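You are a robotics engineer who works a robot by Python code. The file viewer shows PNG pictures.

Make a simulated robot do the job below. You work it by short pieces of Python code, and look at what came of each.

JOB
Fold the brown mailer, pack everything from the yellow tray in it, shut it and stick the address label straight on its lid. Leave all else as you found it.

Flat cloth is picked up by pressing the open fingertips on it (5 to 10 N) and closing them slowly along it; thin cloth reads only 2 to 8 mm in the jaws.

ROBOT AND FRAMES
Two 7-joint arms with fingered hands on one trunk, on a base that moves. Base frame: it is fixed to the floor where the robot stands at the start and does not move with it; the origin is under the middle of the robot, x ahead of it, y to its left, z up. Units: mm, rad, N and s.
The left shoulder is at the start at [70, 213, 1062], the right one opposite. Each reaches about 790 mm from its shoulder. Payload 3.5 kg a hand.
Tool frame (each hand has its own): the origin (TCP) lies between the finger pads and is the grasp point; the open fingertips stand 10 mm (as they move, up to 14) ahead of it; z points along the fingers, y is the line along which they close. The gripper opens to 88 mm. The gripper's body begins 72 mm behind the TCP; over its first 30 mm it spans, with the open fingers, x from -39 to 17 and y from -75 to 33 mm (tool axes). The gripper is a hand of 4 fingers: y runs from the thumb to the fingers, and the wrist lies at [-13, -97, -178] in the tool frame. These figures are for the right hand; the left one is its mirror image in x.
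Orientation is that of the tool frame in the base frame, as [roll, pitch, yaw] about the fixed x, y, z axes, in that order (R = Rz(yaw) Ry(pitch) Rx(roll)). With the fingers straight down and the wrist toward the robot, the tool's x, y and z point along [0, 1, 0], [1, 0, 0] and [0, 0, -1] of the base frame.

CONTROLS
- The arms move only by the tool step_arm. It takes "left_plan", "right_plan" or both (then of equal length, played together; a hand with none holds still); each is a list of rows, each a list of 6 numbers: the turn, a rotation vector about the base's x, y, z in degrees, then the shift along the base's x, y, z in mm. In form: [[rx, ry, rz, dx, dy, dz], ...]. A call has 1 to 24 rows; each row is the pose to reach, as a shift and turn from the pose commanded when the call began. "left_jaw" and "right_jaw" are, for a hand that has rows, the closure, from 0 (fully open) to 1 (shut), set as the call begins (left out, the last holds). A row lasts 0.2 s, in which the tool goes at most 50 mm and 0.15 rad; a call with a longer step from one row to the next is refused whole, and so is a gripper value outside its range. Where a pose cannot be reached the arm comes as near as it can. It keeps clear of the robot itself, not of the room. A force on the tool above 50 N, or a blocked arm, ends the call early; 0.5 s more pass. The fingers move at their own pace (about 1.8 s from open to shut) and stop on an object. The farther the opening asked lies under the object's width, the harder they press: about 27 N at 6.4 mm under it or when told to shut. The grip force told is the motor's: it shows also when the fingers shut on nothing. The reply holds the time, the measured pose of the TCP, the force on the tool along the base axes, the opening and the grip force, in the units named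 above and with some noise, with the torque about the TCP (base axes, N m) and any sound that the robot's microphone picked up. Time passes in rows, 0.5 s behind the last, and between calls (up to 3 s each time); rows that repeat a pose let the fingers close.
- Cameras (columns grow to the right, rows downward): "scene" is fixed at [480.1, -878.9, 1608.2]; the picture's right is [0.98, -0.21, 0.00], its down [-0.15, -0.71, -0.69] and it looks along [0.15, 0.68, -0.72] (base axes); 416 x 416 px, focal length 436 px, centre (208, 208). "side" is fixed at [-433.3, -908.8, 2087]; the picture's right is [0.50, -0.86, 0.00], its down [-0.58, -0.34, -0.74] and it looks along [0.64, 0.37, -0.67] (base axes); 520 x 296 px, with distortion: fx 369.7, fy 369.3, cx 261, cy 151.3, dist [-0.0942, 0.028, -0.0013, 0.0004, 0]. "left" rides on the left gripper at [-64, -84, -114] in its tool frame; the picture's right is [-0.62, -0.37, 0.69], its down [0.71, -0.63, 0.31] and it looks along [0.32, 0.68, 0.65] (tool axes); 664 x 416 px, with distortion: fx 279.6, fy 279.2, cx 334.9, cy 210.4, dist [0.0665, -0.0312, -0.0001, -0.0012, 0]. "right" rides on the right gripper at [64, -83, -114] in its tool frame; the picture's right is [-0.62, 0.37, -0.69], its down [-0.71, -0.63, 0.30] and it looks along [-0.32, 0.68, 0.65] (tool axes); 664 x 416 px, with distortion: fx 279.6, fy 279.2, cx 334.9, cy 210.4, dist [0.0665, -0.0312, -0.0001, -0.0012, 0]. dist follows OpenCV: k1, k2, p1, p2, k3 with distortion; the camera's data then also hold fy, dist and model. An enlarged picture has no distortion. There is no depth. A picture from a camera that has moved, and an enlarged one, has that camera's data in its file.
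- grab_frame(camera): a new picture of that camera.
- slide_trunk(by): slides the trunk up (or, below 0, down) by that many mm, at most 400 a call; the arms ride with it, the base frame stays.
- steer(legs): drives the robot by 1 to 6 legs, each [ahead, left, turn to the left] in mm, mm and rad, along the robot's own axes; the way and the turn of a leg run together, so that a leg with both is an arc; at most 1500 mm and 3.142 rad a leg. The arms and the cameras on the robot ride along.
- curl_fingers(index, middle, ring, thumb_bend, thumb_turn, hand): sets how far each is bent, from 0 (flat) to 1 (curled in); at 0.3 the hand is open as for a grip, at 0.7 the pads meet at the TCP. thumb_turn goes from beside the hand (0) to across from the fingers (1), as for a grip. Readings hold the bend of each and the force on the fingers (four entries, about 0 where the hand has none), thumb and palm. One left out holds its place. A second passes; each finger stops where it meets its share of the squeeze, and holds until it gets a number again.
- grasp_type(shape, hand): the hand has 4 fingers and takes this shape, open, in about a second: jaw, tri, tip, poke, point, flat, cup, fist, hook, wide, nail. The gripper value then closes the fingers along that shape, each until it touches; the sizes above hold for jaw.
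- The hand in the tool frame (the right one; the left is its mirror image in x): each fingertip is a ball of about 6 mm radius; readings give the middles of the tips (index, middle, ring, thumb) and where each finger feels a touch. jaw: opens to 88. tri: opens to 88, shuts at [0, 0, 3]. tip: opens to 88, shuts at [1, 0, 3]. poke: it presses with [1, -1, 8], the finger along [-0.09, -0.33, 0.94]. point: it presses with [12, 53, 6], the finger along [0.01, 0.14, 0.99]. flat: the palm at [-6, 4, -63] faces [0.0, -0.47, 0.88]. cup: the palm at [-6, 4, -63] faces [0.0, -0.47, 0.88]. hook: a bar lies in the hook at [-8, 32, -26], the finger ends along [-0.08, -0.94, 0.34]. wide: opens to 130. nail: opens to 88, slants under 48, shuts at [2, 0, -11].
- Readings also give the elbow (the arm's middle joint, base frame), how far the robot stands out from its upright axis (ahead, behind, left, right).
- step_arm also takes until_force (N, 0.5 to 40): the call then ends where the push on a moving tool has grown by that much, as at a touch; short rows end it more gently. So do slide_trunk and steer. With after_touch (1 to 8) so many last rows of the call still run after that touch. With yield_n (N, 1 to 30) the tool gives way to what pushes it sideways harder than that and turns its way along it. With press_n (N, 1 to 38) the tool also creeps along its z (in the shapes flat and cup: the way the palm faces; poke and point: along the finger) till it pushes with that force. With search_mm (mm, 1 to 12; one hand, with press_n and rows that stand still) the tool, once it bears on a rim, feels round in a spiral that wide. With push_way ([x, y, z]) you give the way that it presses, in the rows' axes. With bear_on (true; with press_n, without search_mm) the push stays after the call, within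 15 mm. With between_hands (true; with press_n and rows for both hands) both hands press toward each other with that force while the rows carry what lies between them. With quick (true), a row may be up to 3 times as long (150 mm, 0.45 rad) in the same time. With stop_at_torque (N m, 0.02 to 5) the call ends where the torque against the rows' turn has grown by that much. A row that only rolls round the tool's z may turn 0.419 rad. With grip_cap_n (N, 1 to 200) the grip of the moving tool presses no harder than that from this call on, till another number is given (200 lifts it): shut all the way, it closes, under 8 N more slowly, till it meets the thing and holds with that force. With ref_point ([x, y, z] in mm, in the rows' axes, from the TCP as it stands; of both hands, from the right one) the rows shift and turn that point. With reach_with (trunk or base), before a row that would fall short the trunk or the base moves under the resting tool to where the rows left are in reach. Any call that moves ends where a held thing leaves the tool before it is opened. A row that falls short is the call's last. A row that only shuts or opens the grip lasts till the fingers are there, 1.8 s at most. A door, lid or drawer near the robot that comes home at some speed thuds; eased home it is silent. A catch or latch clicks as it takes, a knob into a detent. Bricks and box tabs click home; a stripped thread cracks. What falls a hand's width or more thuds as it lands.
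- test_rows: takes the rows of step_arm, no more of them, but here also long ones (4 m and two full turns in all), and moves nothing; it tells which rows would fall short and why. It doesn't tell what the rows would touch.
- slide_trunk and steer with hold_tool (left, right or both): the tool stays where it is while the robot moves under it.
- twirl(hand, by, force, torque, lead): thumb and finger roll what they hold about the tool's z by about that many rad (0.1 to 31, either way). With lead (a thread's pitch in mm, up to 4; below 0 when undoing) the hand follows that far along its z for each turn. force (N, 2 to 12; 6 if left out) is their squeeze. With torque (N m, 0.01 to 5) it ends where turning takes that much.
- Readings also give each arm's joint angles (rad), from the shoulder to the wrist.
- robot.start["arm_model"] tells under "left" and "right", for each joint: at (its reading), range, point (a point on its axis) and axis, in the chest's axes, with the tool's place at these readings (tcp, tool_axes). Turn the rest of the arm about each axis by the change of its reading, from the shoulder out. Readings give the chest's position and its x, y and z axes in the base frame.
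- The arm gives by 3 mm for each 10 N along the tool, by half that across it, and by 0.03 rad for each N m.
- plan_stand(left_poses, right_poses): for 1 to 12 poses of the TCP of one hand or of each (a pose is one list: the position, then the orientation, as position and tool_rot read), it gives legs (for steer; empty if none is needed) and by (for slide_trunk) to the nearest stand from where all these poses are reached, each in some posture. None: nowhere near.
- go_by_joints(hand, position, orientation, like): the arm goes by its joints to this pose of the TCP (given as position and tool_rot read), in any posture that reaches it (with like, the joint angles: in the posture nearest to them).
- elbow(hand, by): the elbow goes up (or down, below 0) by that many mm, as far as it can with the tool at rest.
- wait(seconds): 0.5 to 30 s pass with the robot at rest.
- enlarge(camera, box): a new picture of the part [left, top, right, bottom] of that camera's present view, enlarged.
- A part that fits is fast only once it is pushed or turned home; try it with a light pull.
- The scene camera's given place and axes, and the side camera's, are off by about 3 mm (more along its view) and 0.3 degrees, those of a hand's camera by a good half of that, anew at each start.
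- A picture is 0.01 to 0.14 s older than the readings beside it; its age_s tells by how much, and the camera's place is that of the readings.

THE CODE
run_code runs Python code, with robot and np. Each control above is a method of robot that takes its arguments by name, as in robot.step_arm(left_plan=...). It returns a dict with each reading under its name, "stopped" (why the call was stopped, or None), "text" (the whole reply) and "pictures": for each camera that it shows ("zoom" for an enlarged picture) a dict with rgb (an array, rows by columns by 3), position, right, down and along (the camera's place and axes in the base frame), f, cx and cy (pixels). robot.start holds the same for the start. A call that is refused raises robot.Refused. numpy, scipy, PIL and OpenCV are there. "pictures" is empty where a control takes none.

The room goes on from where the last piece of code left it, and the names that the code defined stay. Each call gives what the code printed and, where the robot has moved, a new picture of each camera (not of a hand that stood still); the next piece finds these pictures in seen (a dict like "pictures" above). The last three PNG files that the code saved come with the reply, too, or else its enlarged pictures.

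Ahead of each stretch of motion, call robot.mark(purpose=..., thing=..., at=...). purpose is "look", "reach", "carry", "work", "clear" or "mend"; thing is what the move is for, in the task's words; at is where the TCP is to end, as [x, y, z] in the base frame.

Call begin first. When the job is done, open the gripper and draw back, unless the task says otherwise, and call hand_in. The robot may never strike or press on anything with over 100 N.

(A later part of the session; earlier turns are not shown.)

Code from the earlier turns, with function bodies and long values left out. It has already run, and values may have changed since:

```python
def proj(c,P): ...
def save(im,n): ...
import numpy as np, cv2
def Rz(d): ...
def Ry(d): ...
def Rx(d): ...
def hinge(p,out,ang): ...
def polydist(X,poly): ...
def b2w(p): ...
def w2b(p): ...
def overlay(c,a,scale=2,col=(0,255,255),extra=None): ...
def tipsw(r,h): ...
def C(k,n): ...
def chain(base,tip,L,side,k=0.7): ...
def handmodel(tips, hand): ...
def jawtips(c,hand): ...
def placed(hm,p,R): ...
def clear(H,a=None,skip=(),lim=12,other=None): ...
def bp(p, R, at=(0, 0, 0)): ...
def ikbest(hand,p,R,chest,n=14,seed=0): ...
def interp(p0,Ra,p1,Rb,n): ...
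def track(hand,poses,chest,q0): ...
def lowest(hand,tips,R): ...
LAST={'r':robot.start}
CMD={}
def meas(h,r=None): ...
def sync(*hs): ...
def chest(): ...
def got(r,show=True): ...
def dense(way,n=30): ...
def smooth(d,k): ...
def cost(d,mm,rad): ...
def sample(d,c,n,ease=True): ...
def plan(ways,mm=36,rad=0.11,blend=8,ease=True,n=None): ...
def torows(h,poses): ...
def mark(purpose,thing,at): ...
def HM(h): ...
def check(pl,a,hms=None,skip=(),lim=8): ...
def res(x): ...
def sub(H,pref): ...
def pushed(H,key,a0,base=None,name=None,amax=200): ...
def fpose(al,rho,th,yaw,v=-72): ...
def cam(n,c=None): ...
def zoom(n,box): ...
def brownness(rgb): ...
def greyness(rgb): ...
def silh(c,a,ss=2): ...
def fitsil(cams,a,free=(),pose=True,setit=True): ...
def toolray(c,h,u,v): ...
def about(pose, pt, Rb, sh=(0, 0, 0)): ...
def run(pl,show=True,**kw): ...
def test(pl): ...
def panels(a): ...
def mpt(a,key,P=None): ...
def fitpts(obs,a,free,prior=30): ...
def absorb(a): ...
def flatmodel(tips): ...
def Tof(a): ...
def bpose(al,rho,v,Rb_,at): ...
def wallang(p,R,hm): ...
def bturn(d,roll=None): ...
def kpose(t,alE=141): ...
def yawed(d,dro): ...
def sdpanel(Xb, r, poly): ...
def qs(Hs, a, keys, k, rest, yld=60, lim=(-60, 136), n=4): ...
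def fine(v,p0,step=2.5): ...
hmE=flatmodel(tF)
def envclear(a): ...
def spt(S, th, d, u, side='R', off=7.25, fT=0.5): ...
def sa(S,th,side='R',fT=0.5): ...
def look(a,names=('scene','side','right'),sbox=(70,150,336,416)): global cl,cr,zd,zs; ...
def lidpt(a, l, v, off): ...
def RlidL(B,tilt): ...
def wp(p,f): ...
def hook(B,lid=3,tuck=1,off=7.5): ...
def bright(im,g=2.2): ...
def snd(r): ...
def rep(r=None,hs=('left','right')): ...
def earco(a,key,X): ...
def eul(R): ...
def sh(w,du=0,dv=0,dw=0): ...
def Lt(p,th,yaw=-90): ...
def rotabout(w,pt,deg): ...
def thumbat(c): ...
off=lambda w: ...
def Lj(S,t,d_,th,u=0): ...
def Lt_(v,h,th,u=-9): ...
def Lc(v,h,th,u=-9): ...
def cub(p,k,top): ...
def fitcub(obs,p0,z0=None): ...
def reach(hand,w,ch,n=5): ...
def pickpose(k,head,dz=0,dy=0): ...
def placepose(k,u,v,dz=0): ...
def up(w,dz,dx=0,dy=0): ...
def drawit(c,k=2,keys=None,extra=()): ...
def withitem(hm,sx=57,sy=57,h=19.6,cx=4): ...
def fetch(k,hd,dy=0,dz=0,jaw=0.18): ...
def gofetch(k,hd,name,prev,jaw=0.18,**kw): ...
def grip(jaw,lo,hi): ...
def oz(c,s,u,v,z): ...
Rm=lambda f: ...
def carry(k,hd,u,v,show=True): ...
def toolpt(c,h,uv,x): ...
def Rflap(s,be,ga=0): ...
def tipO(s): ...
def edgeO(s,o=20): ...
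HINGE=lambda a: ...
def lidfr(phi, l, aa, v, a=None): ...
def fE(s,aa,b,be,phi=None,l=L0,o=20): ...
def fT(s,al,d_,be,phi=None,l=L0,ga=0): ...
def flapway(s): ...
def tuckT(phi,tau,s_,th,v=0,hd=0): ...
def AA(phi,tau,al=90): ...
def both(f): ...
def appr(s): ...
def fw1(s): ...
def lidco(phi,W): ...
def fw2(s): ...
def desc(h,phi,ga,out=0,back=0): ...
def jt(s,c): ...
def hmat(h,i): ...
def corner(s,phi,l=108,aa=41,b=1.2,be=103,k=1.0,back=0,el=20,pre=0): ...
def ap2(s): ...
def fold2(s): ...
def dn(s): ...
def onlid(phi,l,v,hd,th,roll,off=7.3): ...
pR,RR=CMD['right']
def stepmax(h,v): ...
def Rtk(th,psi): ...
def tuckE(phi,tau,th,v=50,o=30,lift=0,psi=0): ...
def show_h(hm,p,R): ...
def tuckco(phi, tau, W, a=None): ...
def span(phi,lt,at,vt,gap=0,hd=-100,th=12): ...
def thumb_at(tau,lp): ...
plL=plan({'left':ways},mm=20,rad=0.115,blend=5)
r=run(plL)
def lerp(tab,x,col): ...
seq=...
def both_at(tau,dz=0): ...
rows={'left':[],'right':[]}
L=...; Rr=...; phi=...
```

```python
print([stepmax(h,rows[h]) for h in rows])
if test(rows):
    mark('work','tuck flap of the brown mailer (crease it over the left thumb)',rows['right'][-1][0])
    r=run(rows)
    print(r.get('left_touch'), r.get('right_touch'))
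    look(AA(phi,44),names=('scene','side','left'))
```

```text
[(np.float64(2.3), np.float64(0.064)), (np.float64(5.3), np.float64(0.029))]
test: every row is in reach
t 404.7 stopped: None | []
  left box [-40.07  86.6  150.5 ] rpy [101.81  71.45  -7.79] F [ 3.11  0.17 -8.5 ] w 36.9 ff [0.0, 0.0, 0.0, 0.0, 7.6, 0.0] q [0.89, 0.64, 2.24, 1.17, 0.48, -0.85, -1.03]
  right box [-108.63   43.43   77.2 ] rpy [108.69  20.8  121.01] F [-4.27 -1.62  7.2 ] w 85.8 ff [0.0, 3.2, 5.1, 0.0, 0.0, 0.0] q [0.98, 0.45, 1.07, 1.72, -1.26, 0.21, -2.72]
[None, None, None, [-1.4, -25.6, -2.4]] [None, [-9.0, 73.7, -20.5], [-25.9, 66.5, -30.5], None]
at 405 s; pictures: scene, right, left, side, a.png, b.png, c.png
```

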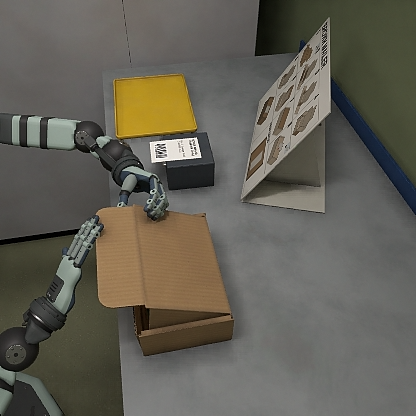

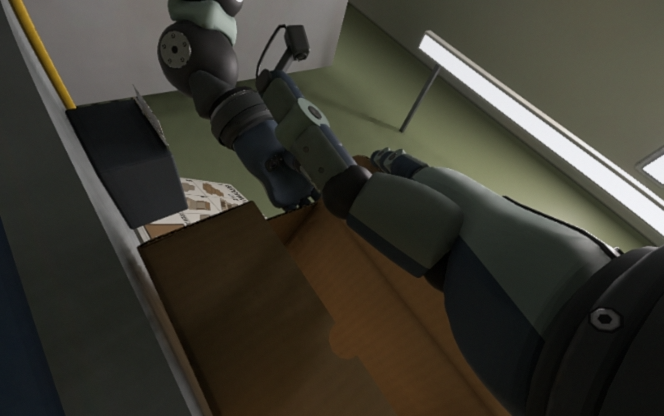

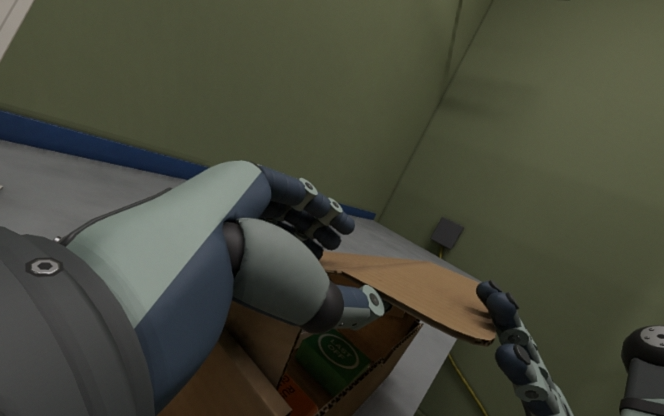

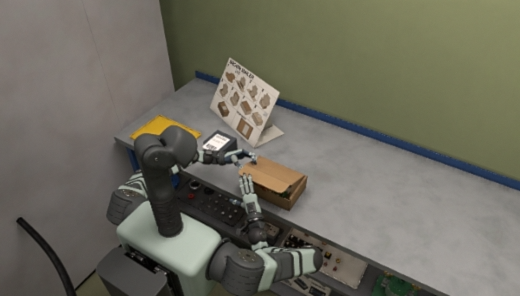

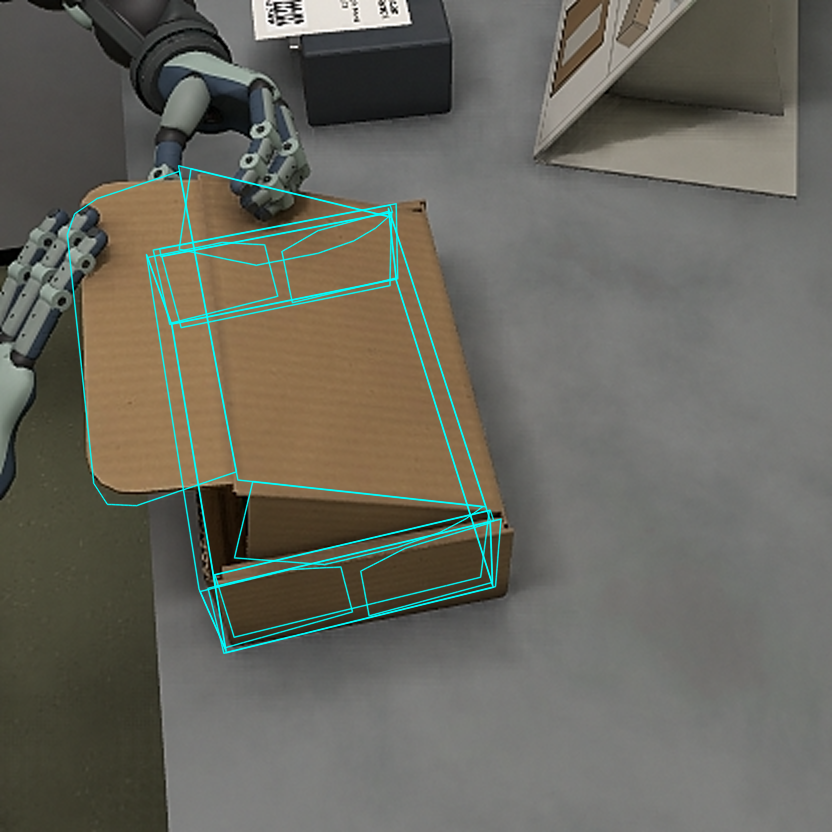

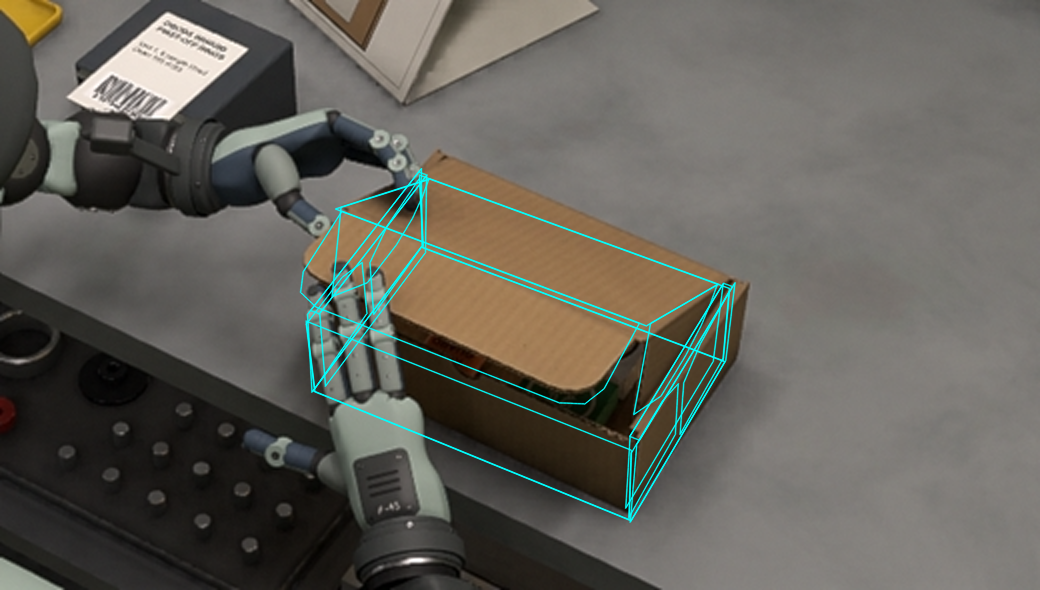

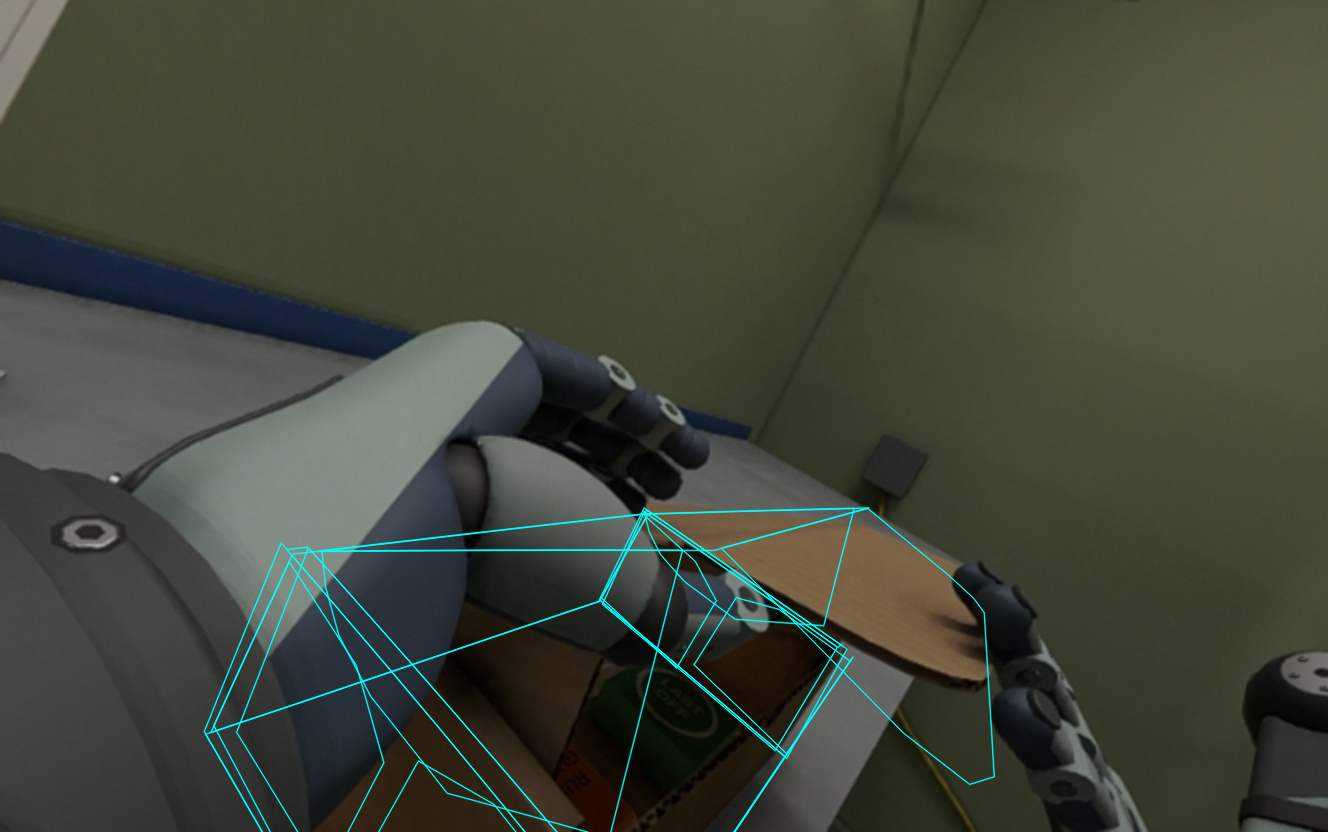

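```python
r=robot.wait(seconds=0.5); got(r); print(r['left_mean force'],r['right_mean force'],r['left_finger forces'],r['right_finger forces'])
zs=zoom('scene',(70,180,260,370)); save(zs['rgb'] if False else overlay(zs,AA(28,25),2,col=(0,255,255)),'a.png')
q=proj(cam('side'),b2w((10,0,60)))[0]; zd=zoom('side',[q[0]-55,q[1]-32,q[0]+55,q[1]+31]); save(overlay(zd,AA(28,25),2),'b.png')
cr=cam('right'); cl=cam('left'); save(overlay(cr,AA(28,25),2),'c.png')
```

```text
t 405.7 stopped: None | []
  left box [-40.05  86.9  150.6 ] rpy [101.81  71.85  -7.79] F [ 4.23  0.52 -8.9 ] w 38.2 ff [0.1, 0.0, 0.2, 0.1, 8.2, 0.1] q [0.89, 0.64, 2.24, 1.17, 0.48, -0.85, -1.03]
  right box [-108.73   43.54   76.9 ] rpy [108.63  20.97 121.01] F [-4.64 -0.91  8.  ] w 86.0 ff [0.0, 0.1, 8.5, 0.0, 0.0, 0.0] q [0.98, 0.44, 1.07, 1.71, -1.26, 0.21, -2.72]
[3.64, -0.32, -8.3] [-3.9, -1.14, 7.33] [0.1, 0.0, 0.2, 0.1, 8.2, 0.1] [0.0, 0.1, 8.5, 0.0, 0.0, 0.0]
at 406 s; pictures: scene, side, a.png, b.png, c.png
```

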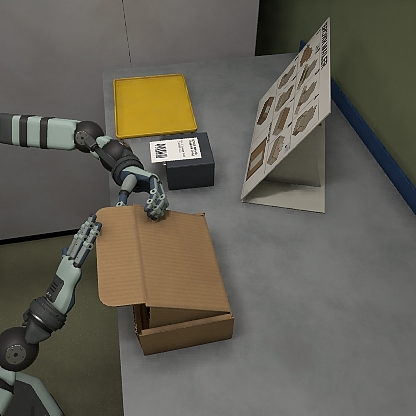

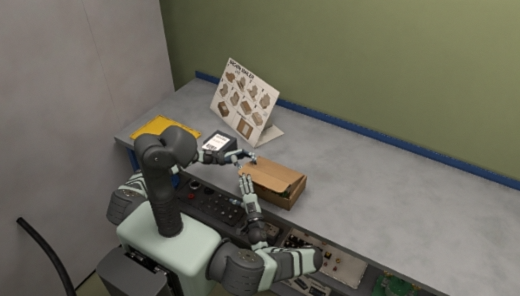

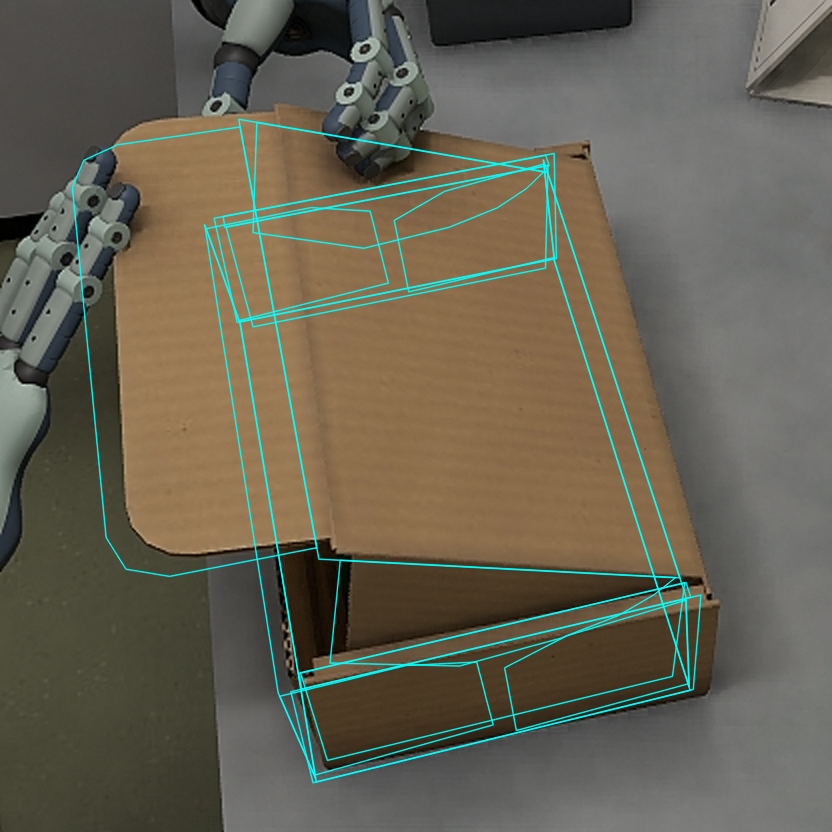

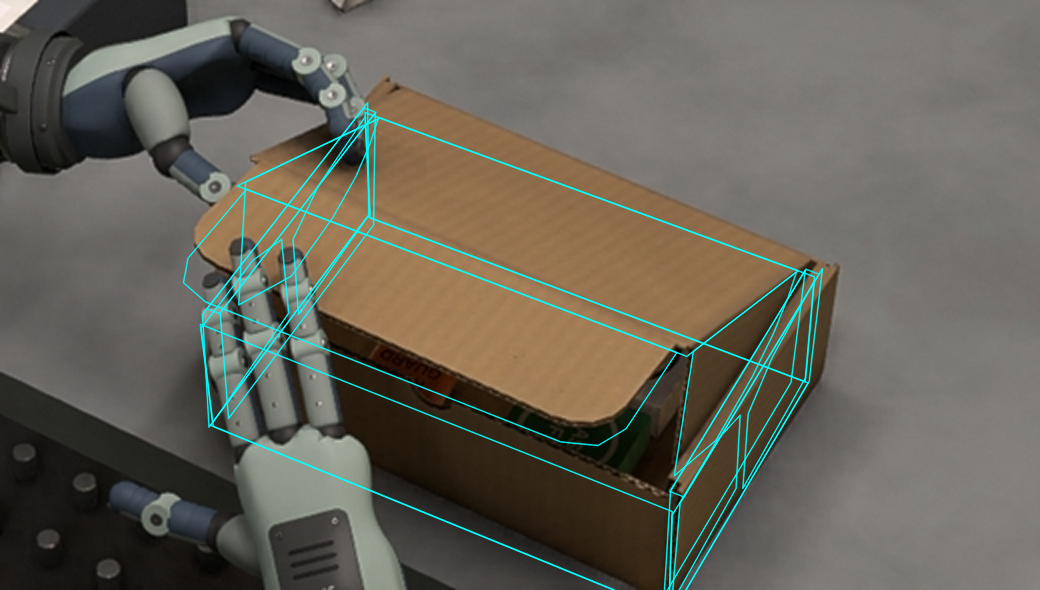

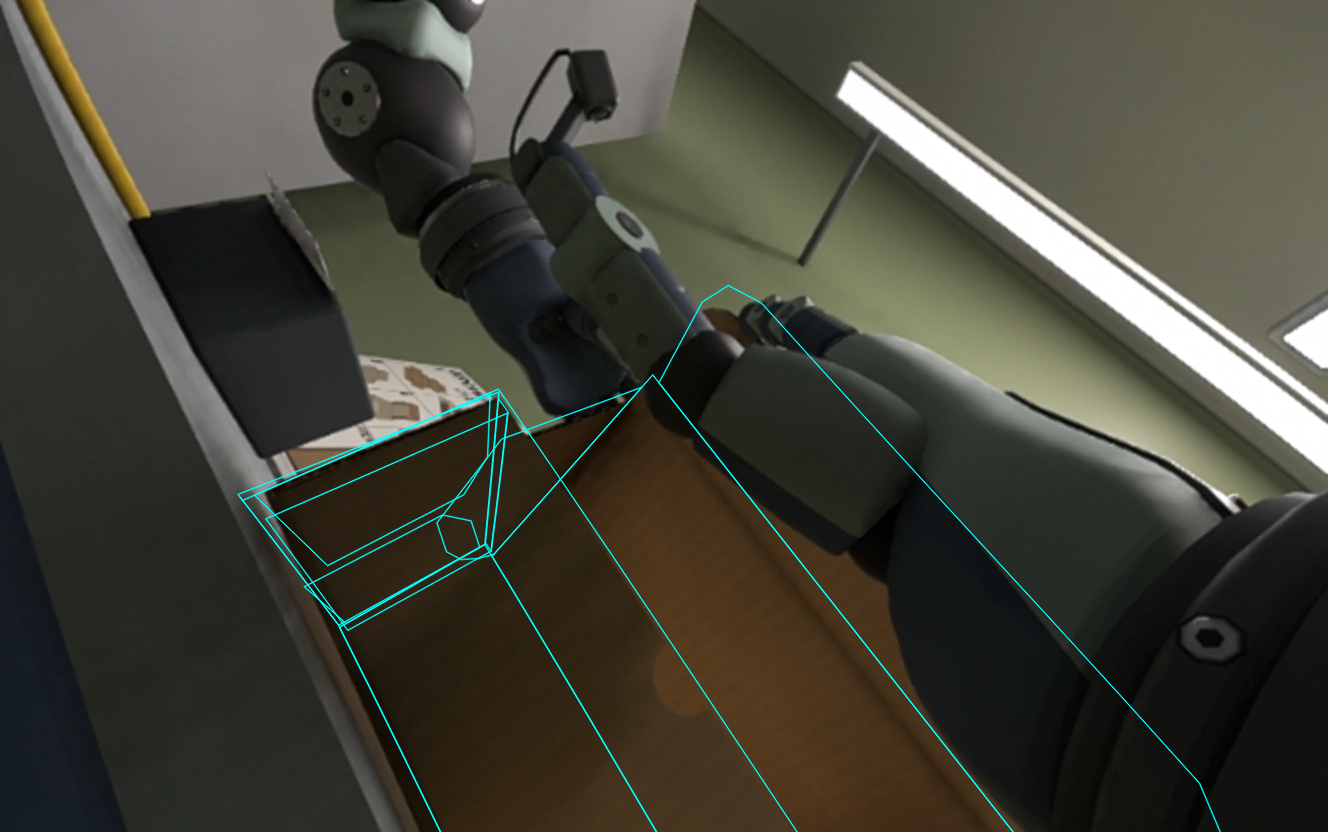

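```python
obs=[(zs,2,(332,551),('lid',3)),(zs,2,(275,106),('lid',2)),(zs,2,(129,520),('tuck',5)),(zs,2,(146,545),('tuck',6)),(zs,2,(184,553),('tuck',7)),(zs,2,(166,120),('tuck',2)),(zs,2,(131,129),('tuck',3)),
(zs,2,(702,579),('lid',0)),(zs,2,(327,768),('SR',0)),(zs,2,(709,692),('SR',1)),(zs,2,(717,604),('SR',2)),(zs,2,(308,684),('SR',3)),(zs,2,(589,143),('SL',2)),
(zd,2,(688,352),('lid',3)),(zd,2,(251,159),('lid',2)),(zd,2,(838,267),('SR',2)),(zd,2,(822,377),('SR',1)),(zd,2,(387,79),('SL',2)),(zd,2,(575,423),('tuck',5)),(zd,2,(197,243),('tuck',4)),
(cr,2,(497,393),('F',2)),(cr,2,(268,492),('F',1))]
a1=fitpts(obs,AA(28,22),['lid','tuck','B','tu','tv','tw','rz','rx','ry'])
P=panels(a1)
for k in ('base','lid','tuck'): print(k,P[k].round(1).tolist())
r=LAST['r']
k0=P['tuck'][0]; kv=(P['tuck'][1]-P['tuck'][0]); kv/=np.linalg.norm(kv); kd=P['tuck'][7]-P['tuck'][0]; kd/=np.linalg.norm(kd); kn=np.cross(kv,kd); kn*=np.sign(kn[2])
ld=P['lid'][3]-P['lid'][0]; ld/=np.linalg.norm(ld); ln=np.cross(kv,ld); ln*=np.sign(ln[2])
for h in ('left','right'):
  for t in tipsw(r,h):
    b=w2b(t); print(h,b,'tuck s,n,v',np.round([(b-k0)@kd,(b-k0)@kn,(b-k0)@kv-103],1),'lid l,n',np.round([(b-k0)@ld+149,(b-k0)@ln],1))
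print(r['right_touch'],r['left_touch'],r['right_wrist_torque'],r['left_wrist_torque'])
save(overlay(zs,a1,2),'a.png');save(overlay(cl,a1,2),'b.png')
```

```text
{'lid': 61.3, 'tuck': 16.6, 'B': 91.6, 'tu': 11.5, 'tv': 2.5, 'tw': 0.9, 'rz': -2.8, 'rx': 1.6, 'ry': -0.3}
res mm [2.8, 1.1, 2.6, 0.6, 2.5, 4.2, 3.9, 1.1, 0.9, 1.2, 1.2, 1.9, 1.1, 0.3, 1.1, 2.6, 3.2, 1.7, 6.9, 9.7, 3.3, 3.0]
base [[-70.8, -110.7, -4.0], [82.4, -118.2, -3.2], [93.8, 115.8, 3.4], [-59.4, 123.3, 2.6]]
lid [[80.3, -110.6, 72.0], [90.8, 104.2, 78.0], [-42.2, 108.9, 145.2], [-52.6, -106.0, 139.2]]
tuck [[-52.4, -101.4, 139.3], [-42.4, 104.3, 145.1], [-91.5, 106.4, 153.9], [-105.6, 101.0, 156.2], [-111.7, 87.3, 156.8], [-119.8, -78.5, 152.2], [-115.1, -92.7, 150.8], [-101.6, -99.3, 148.2]]
left [-20.72  75.36 162.66] tuck s,n,v [-19.4  22.2  75.7] lid l,n [136.7  26.8]
left [-16.52  75.04 149.52] tuck s,n,v [-25.9  10.   75.2] lid l,n [127.  17.]
left [-10.4   75.46 136.63] tuck s,n,v [-34.2  -1.6  75.6] lid l,n [115.8   8.2]
left [-63.62  94.97 142.63] tuck s,n,v [20.  -5.8 92.6] lid l,n [166.6 -11.3]
right [-121.9    81.28  150.18] tuck s,n,v [78.1 -8.1 76.3] lid l,n [221.5 -30.1]
right [-114.38   71.71  170.56] tuck s,n,v [73.9 13.6 67.7] lid l,n [223.7  -8.1]
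right [-107.72   52.08  168.14] tuck s,n,v [66.1 13.1 48.4] lid l,n [216.1  -6.3]
right [-182.42   93.8    70.62] tuck s,n,v [124.1 -97.4  83.7] lid l,n [ 240.1 -128.8]
[None, None, [-26.2, 67.3, -29.8], None] [None, None, None, [-3.9, -25.0, -0.2]] [0.07, -0.28, 0.0] [-0.06, -0.23, -0.01]
at 406 s; pictures: a.png, b.png
```

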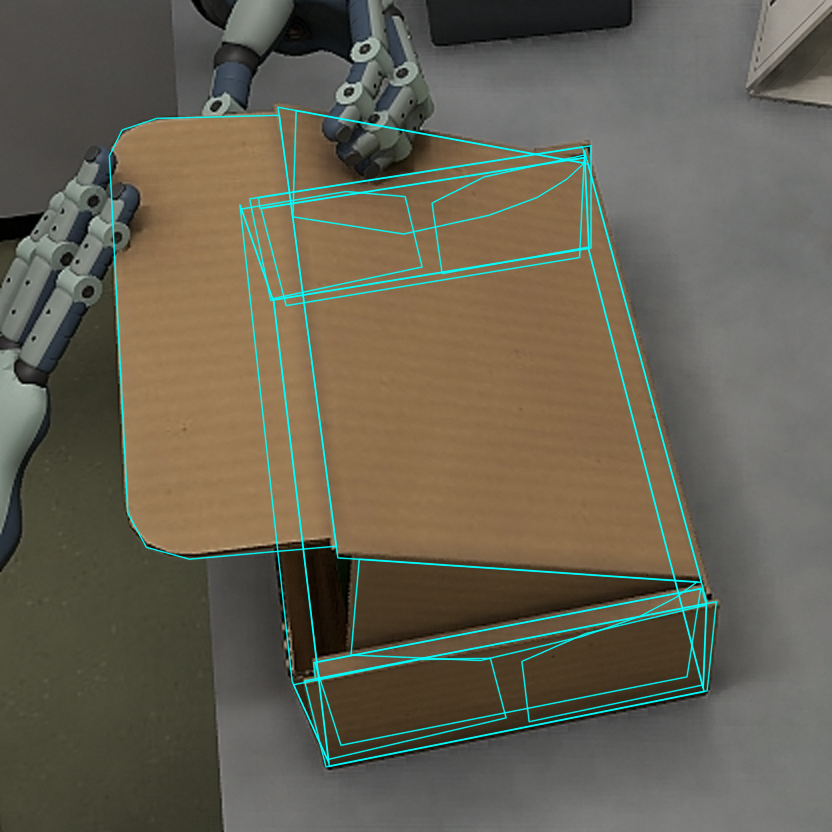

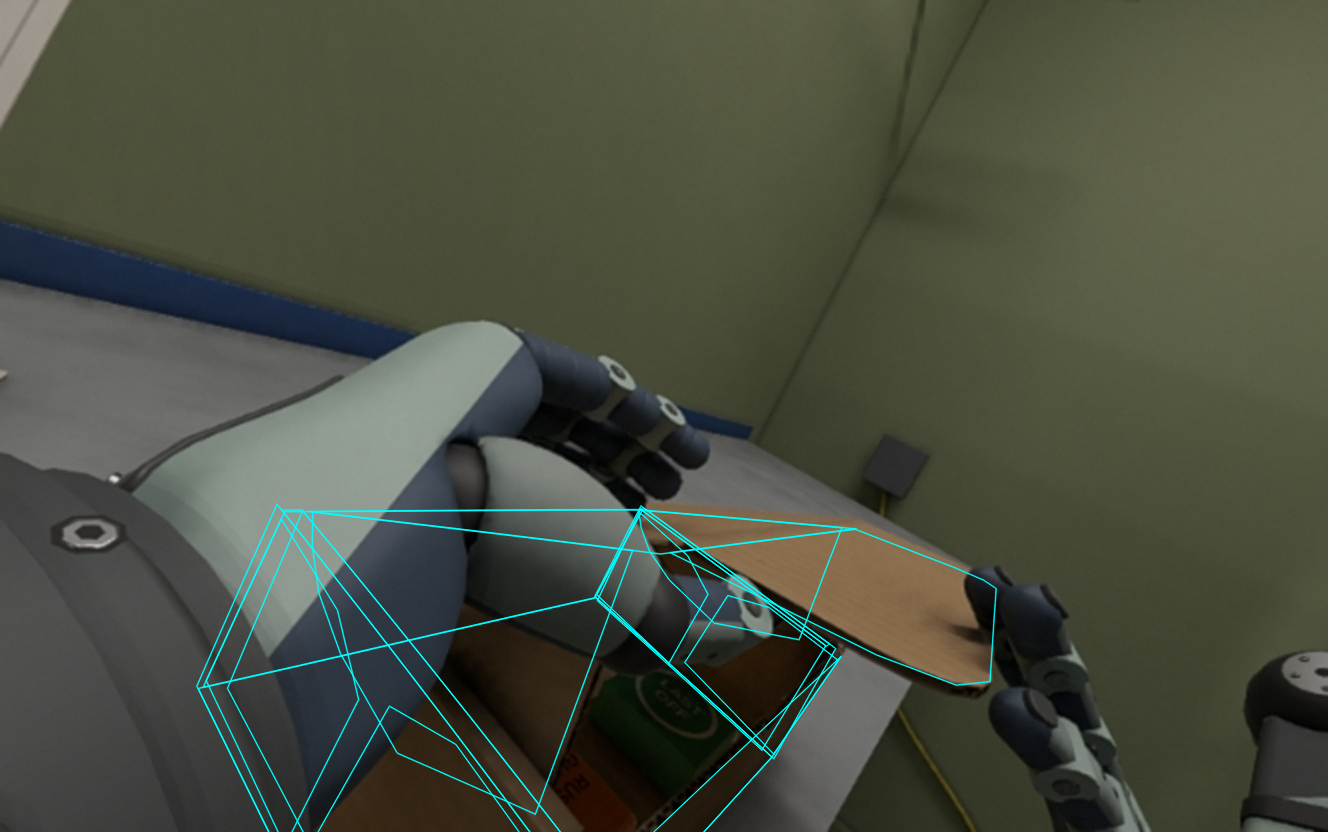

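```python
a2={k:v for k,v in a1.items()}; a2['rx']=0; a2['ry']=0; a2['tw']=0
A=dict(absorb(a2)); A['lid']=61.3
p0,Ra=CMD['right']
hov=tuckE(28,6,42,v=66,o=36,psi=35,lift=9)
cont=p0+Ra@np.array([-26.2,67.3,-29.8]); ct=np.array([-26.2,67.3,-29.8])
im=interp(p0,Ra,hov[0],hov[1],4)
def at_c(d,R): return (cont+np.array(d)-R@ct,R)
ways=[at_c((-4,0,20),im[0][1]),at_c((-4,8,36),im[2][1]),hov]
plR=plan({'right':ways},mm=16,rad=0.1,blend=4)
n=len(plR['right'])
pl0,Rl0=CMD['left']
plR['left']=[(pl0+np.array([5,0,-1.5])*np.clip((i-2)/(n-3),0,1),Rl0) for i in range(n)]
for i,(p,R) in enumerate(plR['right']):
    print(i,w2b(p).round(0),clear(placed(hmE,p,R),AA(28,8),lim=8,other=placed(HM('left'),*plR['left'][i])))
check(plR,AA(28,8),hms={'right':hmE},lim=-50)
print([stepmax(h,plR[h]) for h in plR])
print(test(plR))
```

```text
BOX {'c': array([ 528.94, -409.37,  881.  ]), 'yaw': -0.3999999999999999}
0 [-123.   33.   82.] {'tuck': ('middle3', -7.2)}
1 [-131.   33.   93.] {'tuck': ('ring2', -0.2)}
2 [-140.   36.  102.] {'tuck': ('ring2', 6.4)}
3 [-148.   40.  110.] {}
4 [-142.   50.  113.] {}
5 [-135.   59.  114.] {}
right 6 rows; ik err 0.0 margin 0.25 q end [ 1.22  0.51  1.2   2.08 -0.83  0.86 -2.36]
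left 6 rows; ik err 0.0 margin 0.36 q end [ 0.94  0.65  2.09  1.15  0.3  -0.88 -0.9 ]
[(np.float64(13.9), np.float64(0.108)), (np.float64(1.7), np.float64(0.0))]
test: every row is in reach
True
at 406 s; pictures: scene, side
```

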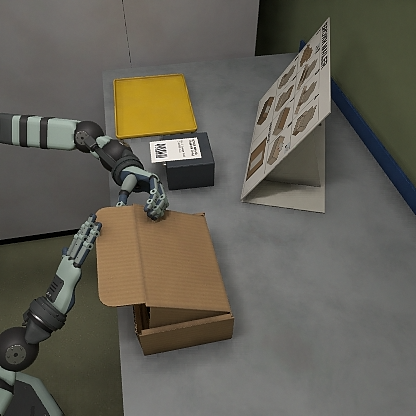

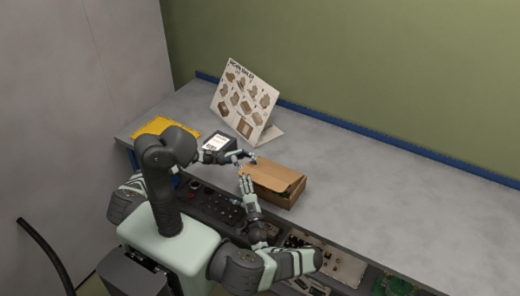

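```python
mark('mend','tuck flap of the brown mailer (set the slipping fingers on it anew)',plR['right'][-1][0])
r=run(plR)
print(r.get('left_touch'), r.get('right_touch'))
zs=zoom('scene',(70,180,260,370)); save(overlay(zs,AA(27,8),2),'a.png')
q=proj(cam('side'),b2w((0,0,60)))[0]; zd=zoom('side',[q[0]-55,q[1]-32,q[0]+55,q[1]+31]); save(overlay(zd,AA(27,8),2),'b.png')
cl=cam('left'); save(overlay(cl,AA(27,8),2),'c.png')
```

```text
t 408.1 stopped: None | []
  left box [-53.71  81.09 150.  ] rpy [101.7   71.96  -7.96] F [0.29 0.8  1.3 ] w 37.0 ff [0.0, 0.0, 1.1, 0.0, 0.1, 0.1] q [0.9, 0.63, 2.23, 1.14, 0.48, -0.86, -1.03]
  right box [-137.28   61.61  114.4 ] rpy [133.67   5.79 124.05] F [0.19 0.8  0.  ] w 86.0 ff [0.0, 0.0, 0.6, 0.0, 0.0, 0.0] q [1.2, 0.5, 1.21, 2.09, -0.86, 0.87, -2.42]
[None, None, [25.8, 22.0, 1.4], None] [None, None, [-26.6, 51.4, -39.6], None]
at 408 s; pictures: scene, right, left, side, a.png, b.png, c.png
```

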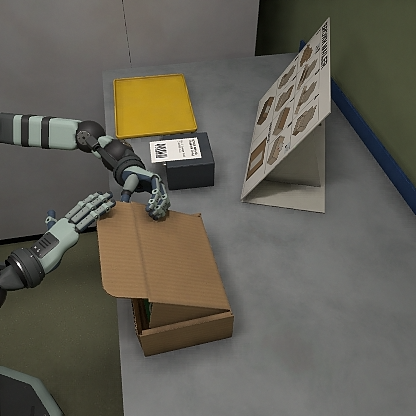

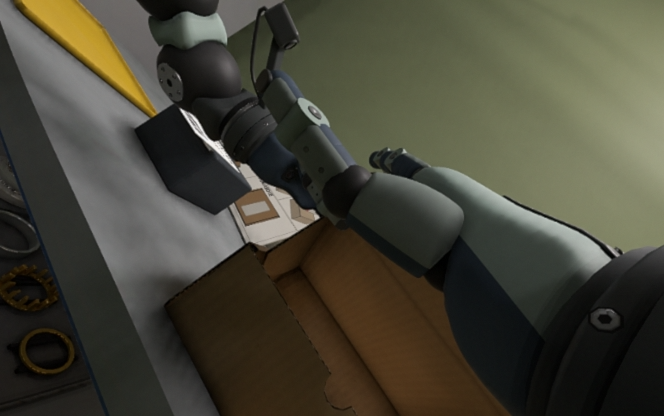

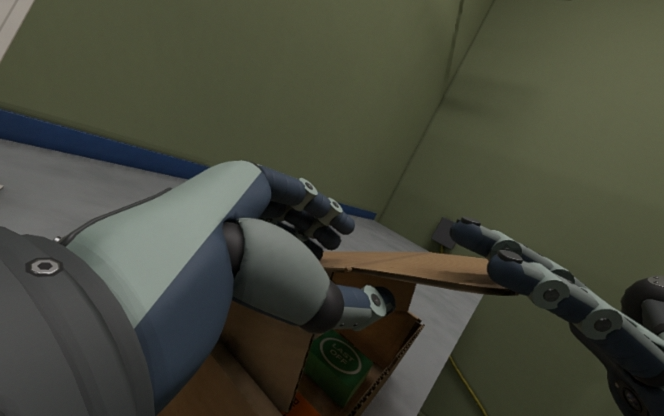

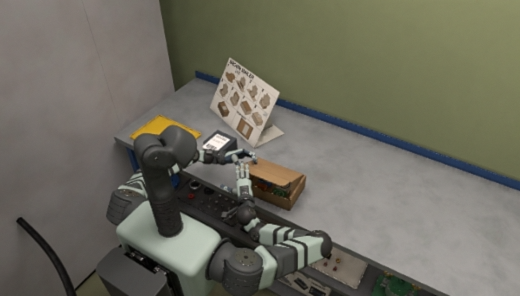

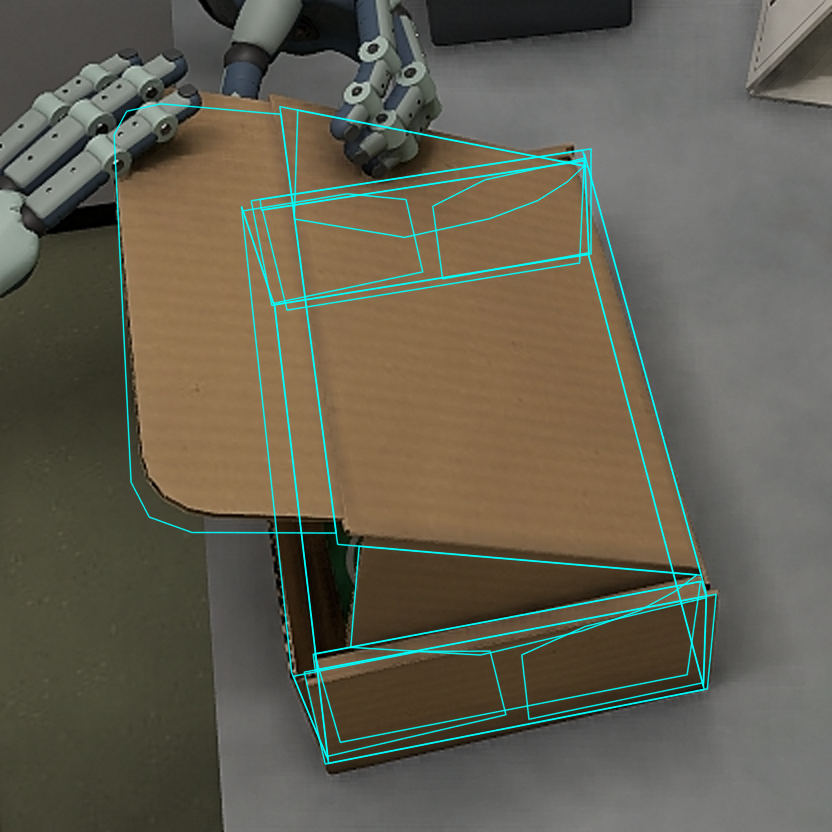

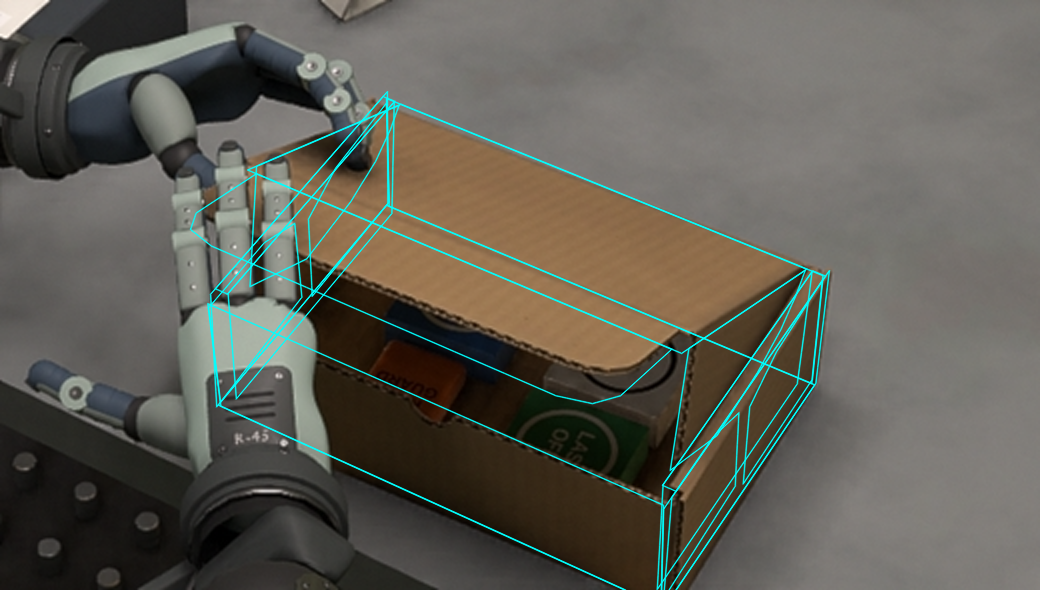

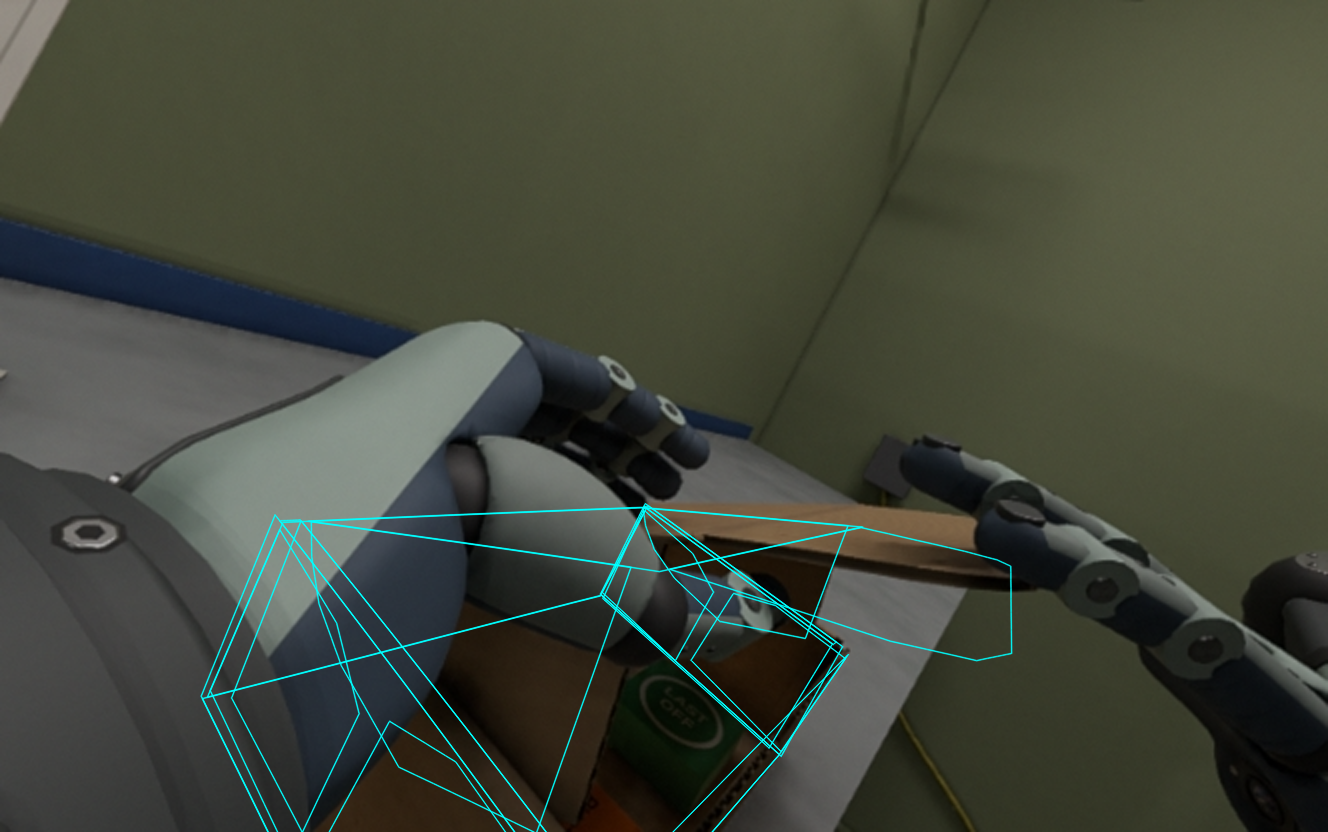

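```python
obs=[(zs,2,(347,531),('lid',3)),(zs,2,(271,97),('lid',2)),(zs,2,(143,466),('tuck',5)),(zs,2,(163,497),('tuck',6)),(zs,2,(200,510),('tuck',7)),
(zs,2,(700,570),('lid',0)),(zs,2,(329,772),('SR',0)),(zs,2,(707,689),('SR',1)),(zs,2,(716,593),('SR',2)),(zs,2,(310,683),('SR',3)),(zs,2,(573,148),('SL',2)),
(zd,2,(693,333),('lid',3)),(zd,2,(248,163),('lid',2)),(zd,2,(831,273),('SR',2)),(zd,2,(817,383),('SR',1)),(zd,2,(381,100),('SL',2)),(zd,2,(590,372),('tuck',5)),(zd,2,(645,360),('tuck',7)),
(cl,2,(668,540),('lid',2)),(cl,2,(848,505),('lid',3))]
a1=fitpts(obs,AA(30,4),['lid','tuck','B','tu','tv','rz'])
A=dict(absorb(a1))
r=LAST['r']; phi=180-A['B']-A['lid']; tau=A['tuck']; print(phi,tau)
for h in ('left','right'):
  for t in tipsw(r,h):
    print(h,w2b(t),'tuck',tuckco(phi,tau,t),'lid',lidco(phi,t)[:2])
pR,RR=meas(r,'right'); print(tuckco(phi,tau,pR+RR@np.array([-26.6,51.4,-39.6])))
save(overlay(zs,A,2),'a.png');save(overlay(cl,A,2),'b.png')
```

```text
{'lid': 56.6, 'tuck': 5.4, 'B': 92.2, 'tu': -3.2, 'tv': -2.0, 'rz': 1.9}
res mm [1.9, 0.6, 0.9, 1.0, 3.3, 1.5, 0.9, 1.0, 0.4, 1.3, 1.4, 1.0, 2.0, 2.3, 1.3, 1.2, 6.8, 2.3, 5.5, 9.1]
BOX {'c': array([ 525.73, -411.34,  881.  ]), 'yaw': 1.5}
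31.199999999999996 5.4
left [-28.2   73.47 162.03] tuck [-18.06  21.05  73.47] lid [133.  -22.7]
left [-24.03  73.21 148.87] tuck [-27.55  11.03  73.21] lid [122.6 -13.6]
left [-18.88  75.25 135.9 ] tuck [-37.83   1.59  75.25] lid [111.5  -5.1]
left [-71.51  91.29 142.32] tuck [ 12.36 -15.53  91.29] lid [159.8  16.6]
right [-106.51  105.31  185.65] tuck [ 62.72   8.25 105.31] lid [212.2  -2.3]
right [-89.57  93.52 190.11] tuck [49.42 19.63 93.52] lid [200.  -14.9]
right [-85.79  73.42 191.29] tuck [46.52 22.34 73.42] lid [197.4 -17.9]
right [-197.8   120.63  144.14] tuck [126.85 -68.87 120.63] lid [268.8  80.5]
Traceback (most recent call last):
  File "code236", line 11, in <module>
    pR,RR=meas(r,'right'); print(tuckco(phi,tau,pR+RR@np.array([-26.6,51.4,-39.6])))
          ~~~~^^^^^^^^^^^
TypeError: unsupported operand type(s) for +: 'dict' and 'str'
at 408 s; pictures: none, as the robot has not moved
```

```python
r=LAST['r']
def mp(r,h): 
    e=r[h+'_tool_rot']; return np.array(r[h+'_position'],float), Rz(np.degrees(e[2]))@Ry(np.degrees(e[1]))@Rx(np.degrees(e[0]))
pR,RR=mp(r,'right'); pLm,RLm=mp(r,'left')
print(np.abs(RR-CMD['right'][1]).max(), pR-CMD['right'][0], pLm-CMD['left'][0])
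ct=np.array([-26.6,51.4,-39.6]); c0=tuckco(30.5,5,pR+RR@ct); print('contact',c0)
offR=pR-CMD['right'][0]; offL=pLm-CMD['left'][0]
def tuckfr(phi,tau,s,n,v):
    g=np.radians(phi-tau); return lidfr(phi,149,0,v)+s*np.array([-np.cos(g),0,np.sin(g)])+n*np.array([np.sin(g),0,np.cos(g)])
tab=np.array([(5,30.5,42),(15,31,44),(25,31.5,43),(35,32,39),(45,32.5,33),(60,33.5,21),(72,34,12),(80,34,10)],float)
def fold(tau,sT0=12.4,comp=1.0):
    phi=np.interp(tau,tab[:,0],tab[:,1]); th=np.interp(tau,tab[:,0],tab[:,2])
    load=np.clip((tau-5)/14,0,1)*comp
    sT=sT0+7*np.radians(max(tau-phi+25,0))
    nT=-8+1.0*load
    t=np.radians(tau); lp=sT*np.cos(t)+nT*np.sin(t); at=sT*np.sin(t)-nT*np.cos(t)
    L=span(phi,149+lp,at,91,gap=-0.5)[:2]
    Rr=bp(tuckfr(phi,tau,c0[0],c0[1]-4.0*load,c0[2]),Rtk(th,35),ct)
    return (L[0]-offL,L[1]),(Rr[0]-offR,Rr[1]),phi
rows={'left':[],'right':[]}
L,Rr,phi=fold(7)
for h,w in (('left',L),('right',Rr)): rows[h]+=interp(*CMD[h],*w,2)
for tau in (11,15,19,24,29,34,39,44,47):
    L,Rr,phi=fold(tau); rows['left'].append(L); rows['right'].append(Rr)
    print(tau,w2b(L[0]).round(1),w2b(Rr[0]).round(1),clear(placed(hmE,Rr[0]+offR,Rr[1]),AA(phi,tau),lim=6,other=placed(HM('left'),*L)),clear(placed(HM('left'),L[0]+offL,L[1]),AA(phi,tau),lim=6))
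print(w2b(CMD['left'][0]),w2b(CMD['right'][0]))
check(rows,AA(35,40),hms={'right':hmE},lim=-50)
print([stepmax(h,rows[h]) for h in rows], test(rows))
```

```text
0.002369495582013492 [-2.09  2.14  0.46] [-1.26  0.22  1.11]
contact [68.63  2.62 54.88]
11 [-44.9  84.7 151.9] [-134.9   65.2  107.2] {'tuck': ('ring1', -3.7)} {'lid': ('ring3', -0.9), 'tuck': ('thumb3', -0.6)}
15 [-44.8  84.7 152. ] [-137.3   65.2  102.5] {'tuck': ('ring1', -4.7), 'other': ('middle3', 'thumb3', 28.9)} {'lid': ('ring3', -0.8), 'tuck': ('thumb3', -0.9)}
19 [-44.8  84.7 152. ] [-138.    65.2   97.3] {'tuck': ('ring1', -5.7), 'other': ('middle3', 'thumb3', 26.2)} {'lid': ('ring3', -0.8), 'tuck': ('thumb3', -1.2)}
24 [-44.7  84.7 151.8] [-137.9   65.2   92.1] {'tuck': ('ring1', -5.6), 'other': ('middle3', 'thumb3', 24.0)} {'lid': ('ring3', -0.9), 'tuck': ('thumb3', -1.2)}
29 [-44.6  84.8 151.6] [-136.    65.2   86.4] {'tuck': ('ring1', -5.6), 'other': ('middle3', 'thumb3', 22.2)} {'lid': ('ring3', -0.9), 'tuck': ('thumb3', -1.2)}
34 [-44.4  84.8 151.3] [-133.2   65.2   80.7] {'tuck': ('ring1', -5.6), 'other': ('middle3', 'thumb3', 20.6)} {'lid': ('ring3', -1.0), 'tuck': ('thumb3', -1.2)}
39 [-44.1  84.8 150.9] [-129.    65.2   75. ] {'tuck': ('ring1', -5.6), 'other': ('middle3', 'thumb3', 19.3)} {'lid': ('ring3', -1.0), 'tuck': ('thumb3', -1.3)}
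44 [-43.7  84.8 150.5] [-124.    65.2   69.5] {'tuck': ('ring1', -5.6), 'other': ('middle3', 'thumb3', 18.1)} {'lid': ('ring3', -1.0), 'tuck': ('thumb3', -1.3)}
47 [-43.3  84.9 150.4] [-120.3   65.2   66.4] {'tuck': ('ring1', -5.6), 'other': ('middle3', 'thumb3', 17.6)} {'lid': ('ring3', -0.9), 'tuck': ('thumb3', -1.3)}
[-46.48  84.47 148.89] [-129.86   65.82  113.94]
left 11 rows; ik err 0.0 margin 0.37 q end [ 0.98  0.64  1.99  1.11  0.19 -0.94 -0.85]
right 11 rows; ik err 0.0 margin 0.35 q end [ 1.12  0.42  1.03  1.85 -1.12  0.58 -2.52]
test: every row is in reach
[(np.float64(1.6), np.float64(0.046)), (np.float64(7.4), np.float64(0.052))] True
at 408 s; pictures: scene, side
```

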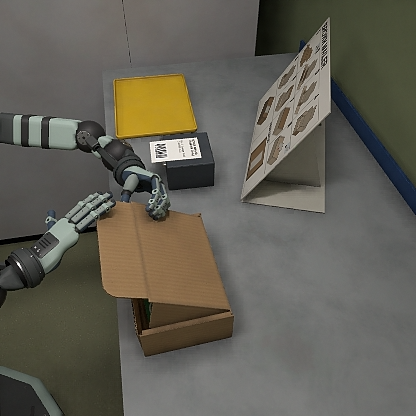

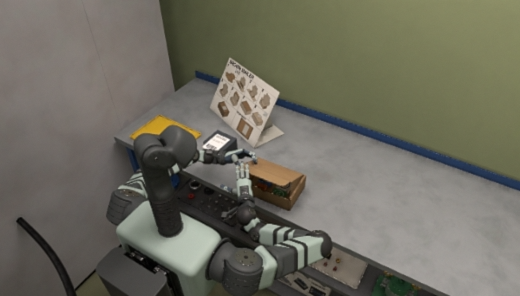

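```python
mark('work','tuck flap of the brown mailer (crease it over the left thumb)',rows['right'][-1][0])
r=run(rows)
print(r.get('left_touch'), r.get('right_touch'))
a_=AA(phi,47)
zs=zoom('scene',(70,180,260,370)); save(overlay(zs,a_,2),'a.png')
q=proj(cam('side'),b2w((0,0,60)))[0]; zd=zoom('side',[q[0]-55,q[1]-32,q[0]+55,q[1]+31]); save(overlay(zd,a_,2),'b.png')
cl=cam('left'); save(overlay(cl,a_,2),'c.png')
```

```text
t 410.8 stopped: None | []
  left box [-42.52  84.89 149.5 ] rpy [101.99  69.44  -8.71] F [ 1.81  0.25 -7.9 ] w 35.8 ff [0.0, 0.0, 0.1, 0.0, 7.5, 0.0] q [0.93, 0.61, 2.19, 1.09, 0.46, -0.92, -1.06]
  right box [-120.82   66.93   69.5 ] rpy [124.45  11.97 124.9 ] F [-3.4  -0.01  6.2 ] w 86.0 ff [0.0, 0.8, 5.8, 0.0, 0.0, 0.1] q [1.07, 0.44, 1.1, 1.87, -1.09, 0.56, -2.58]
[None, None, None, [-2.3, -24.5, -2.3]] [None, [-6.8, 62.9, -34.3], [-27.7, 52.9, -42.1], None]
at 412 s; pictures: scene, right, left, side, a.png, b.png, c.png
```

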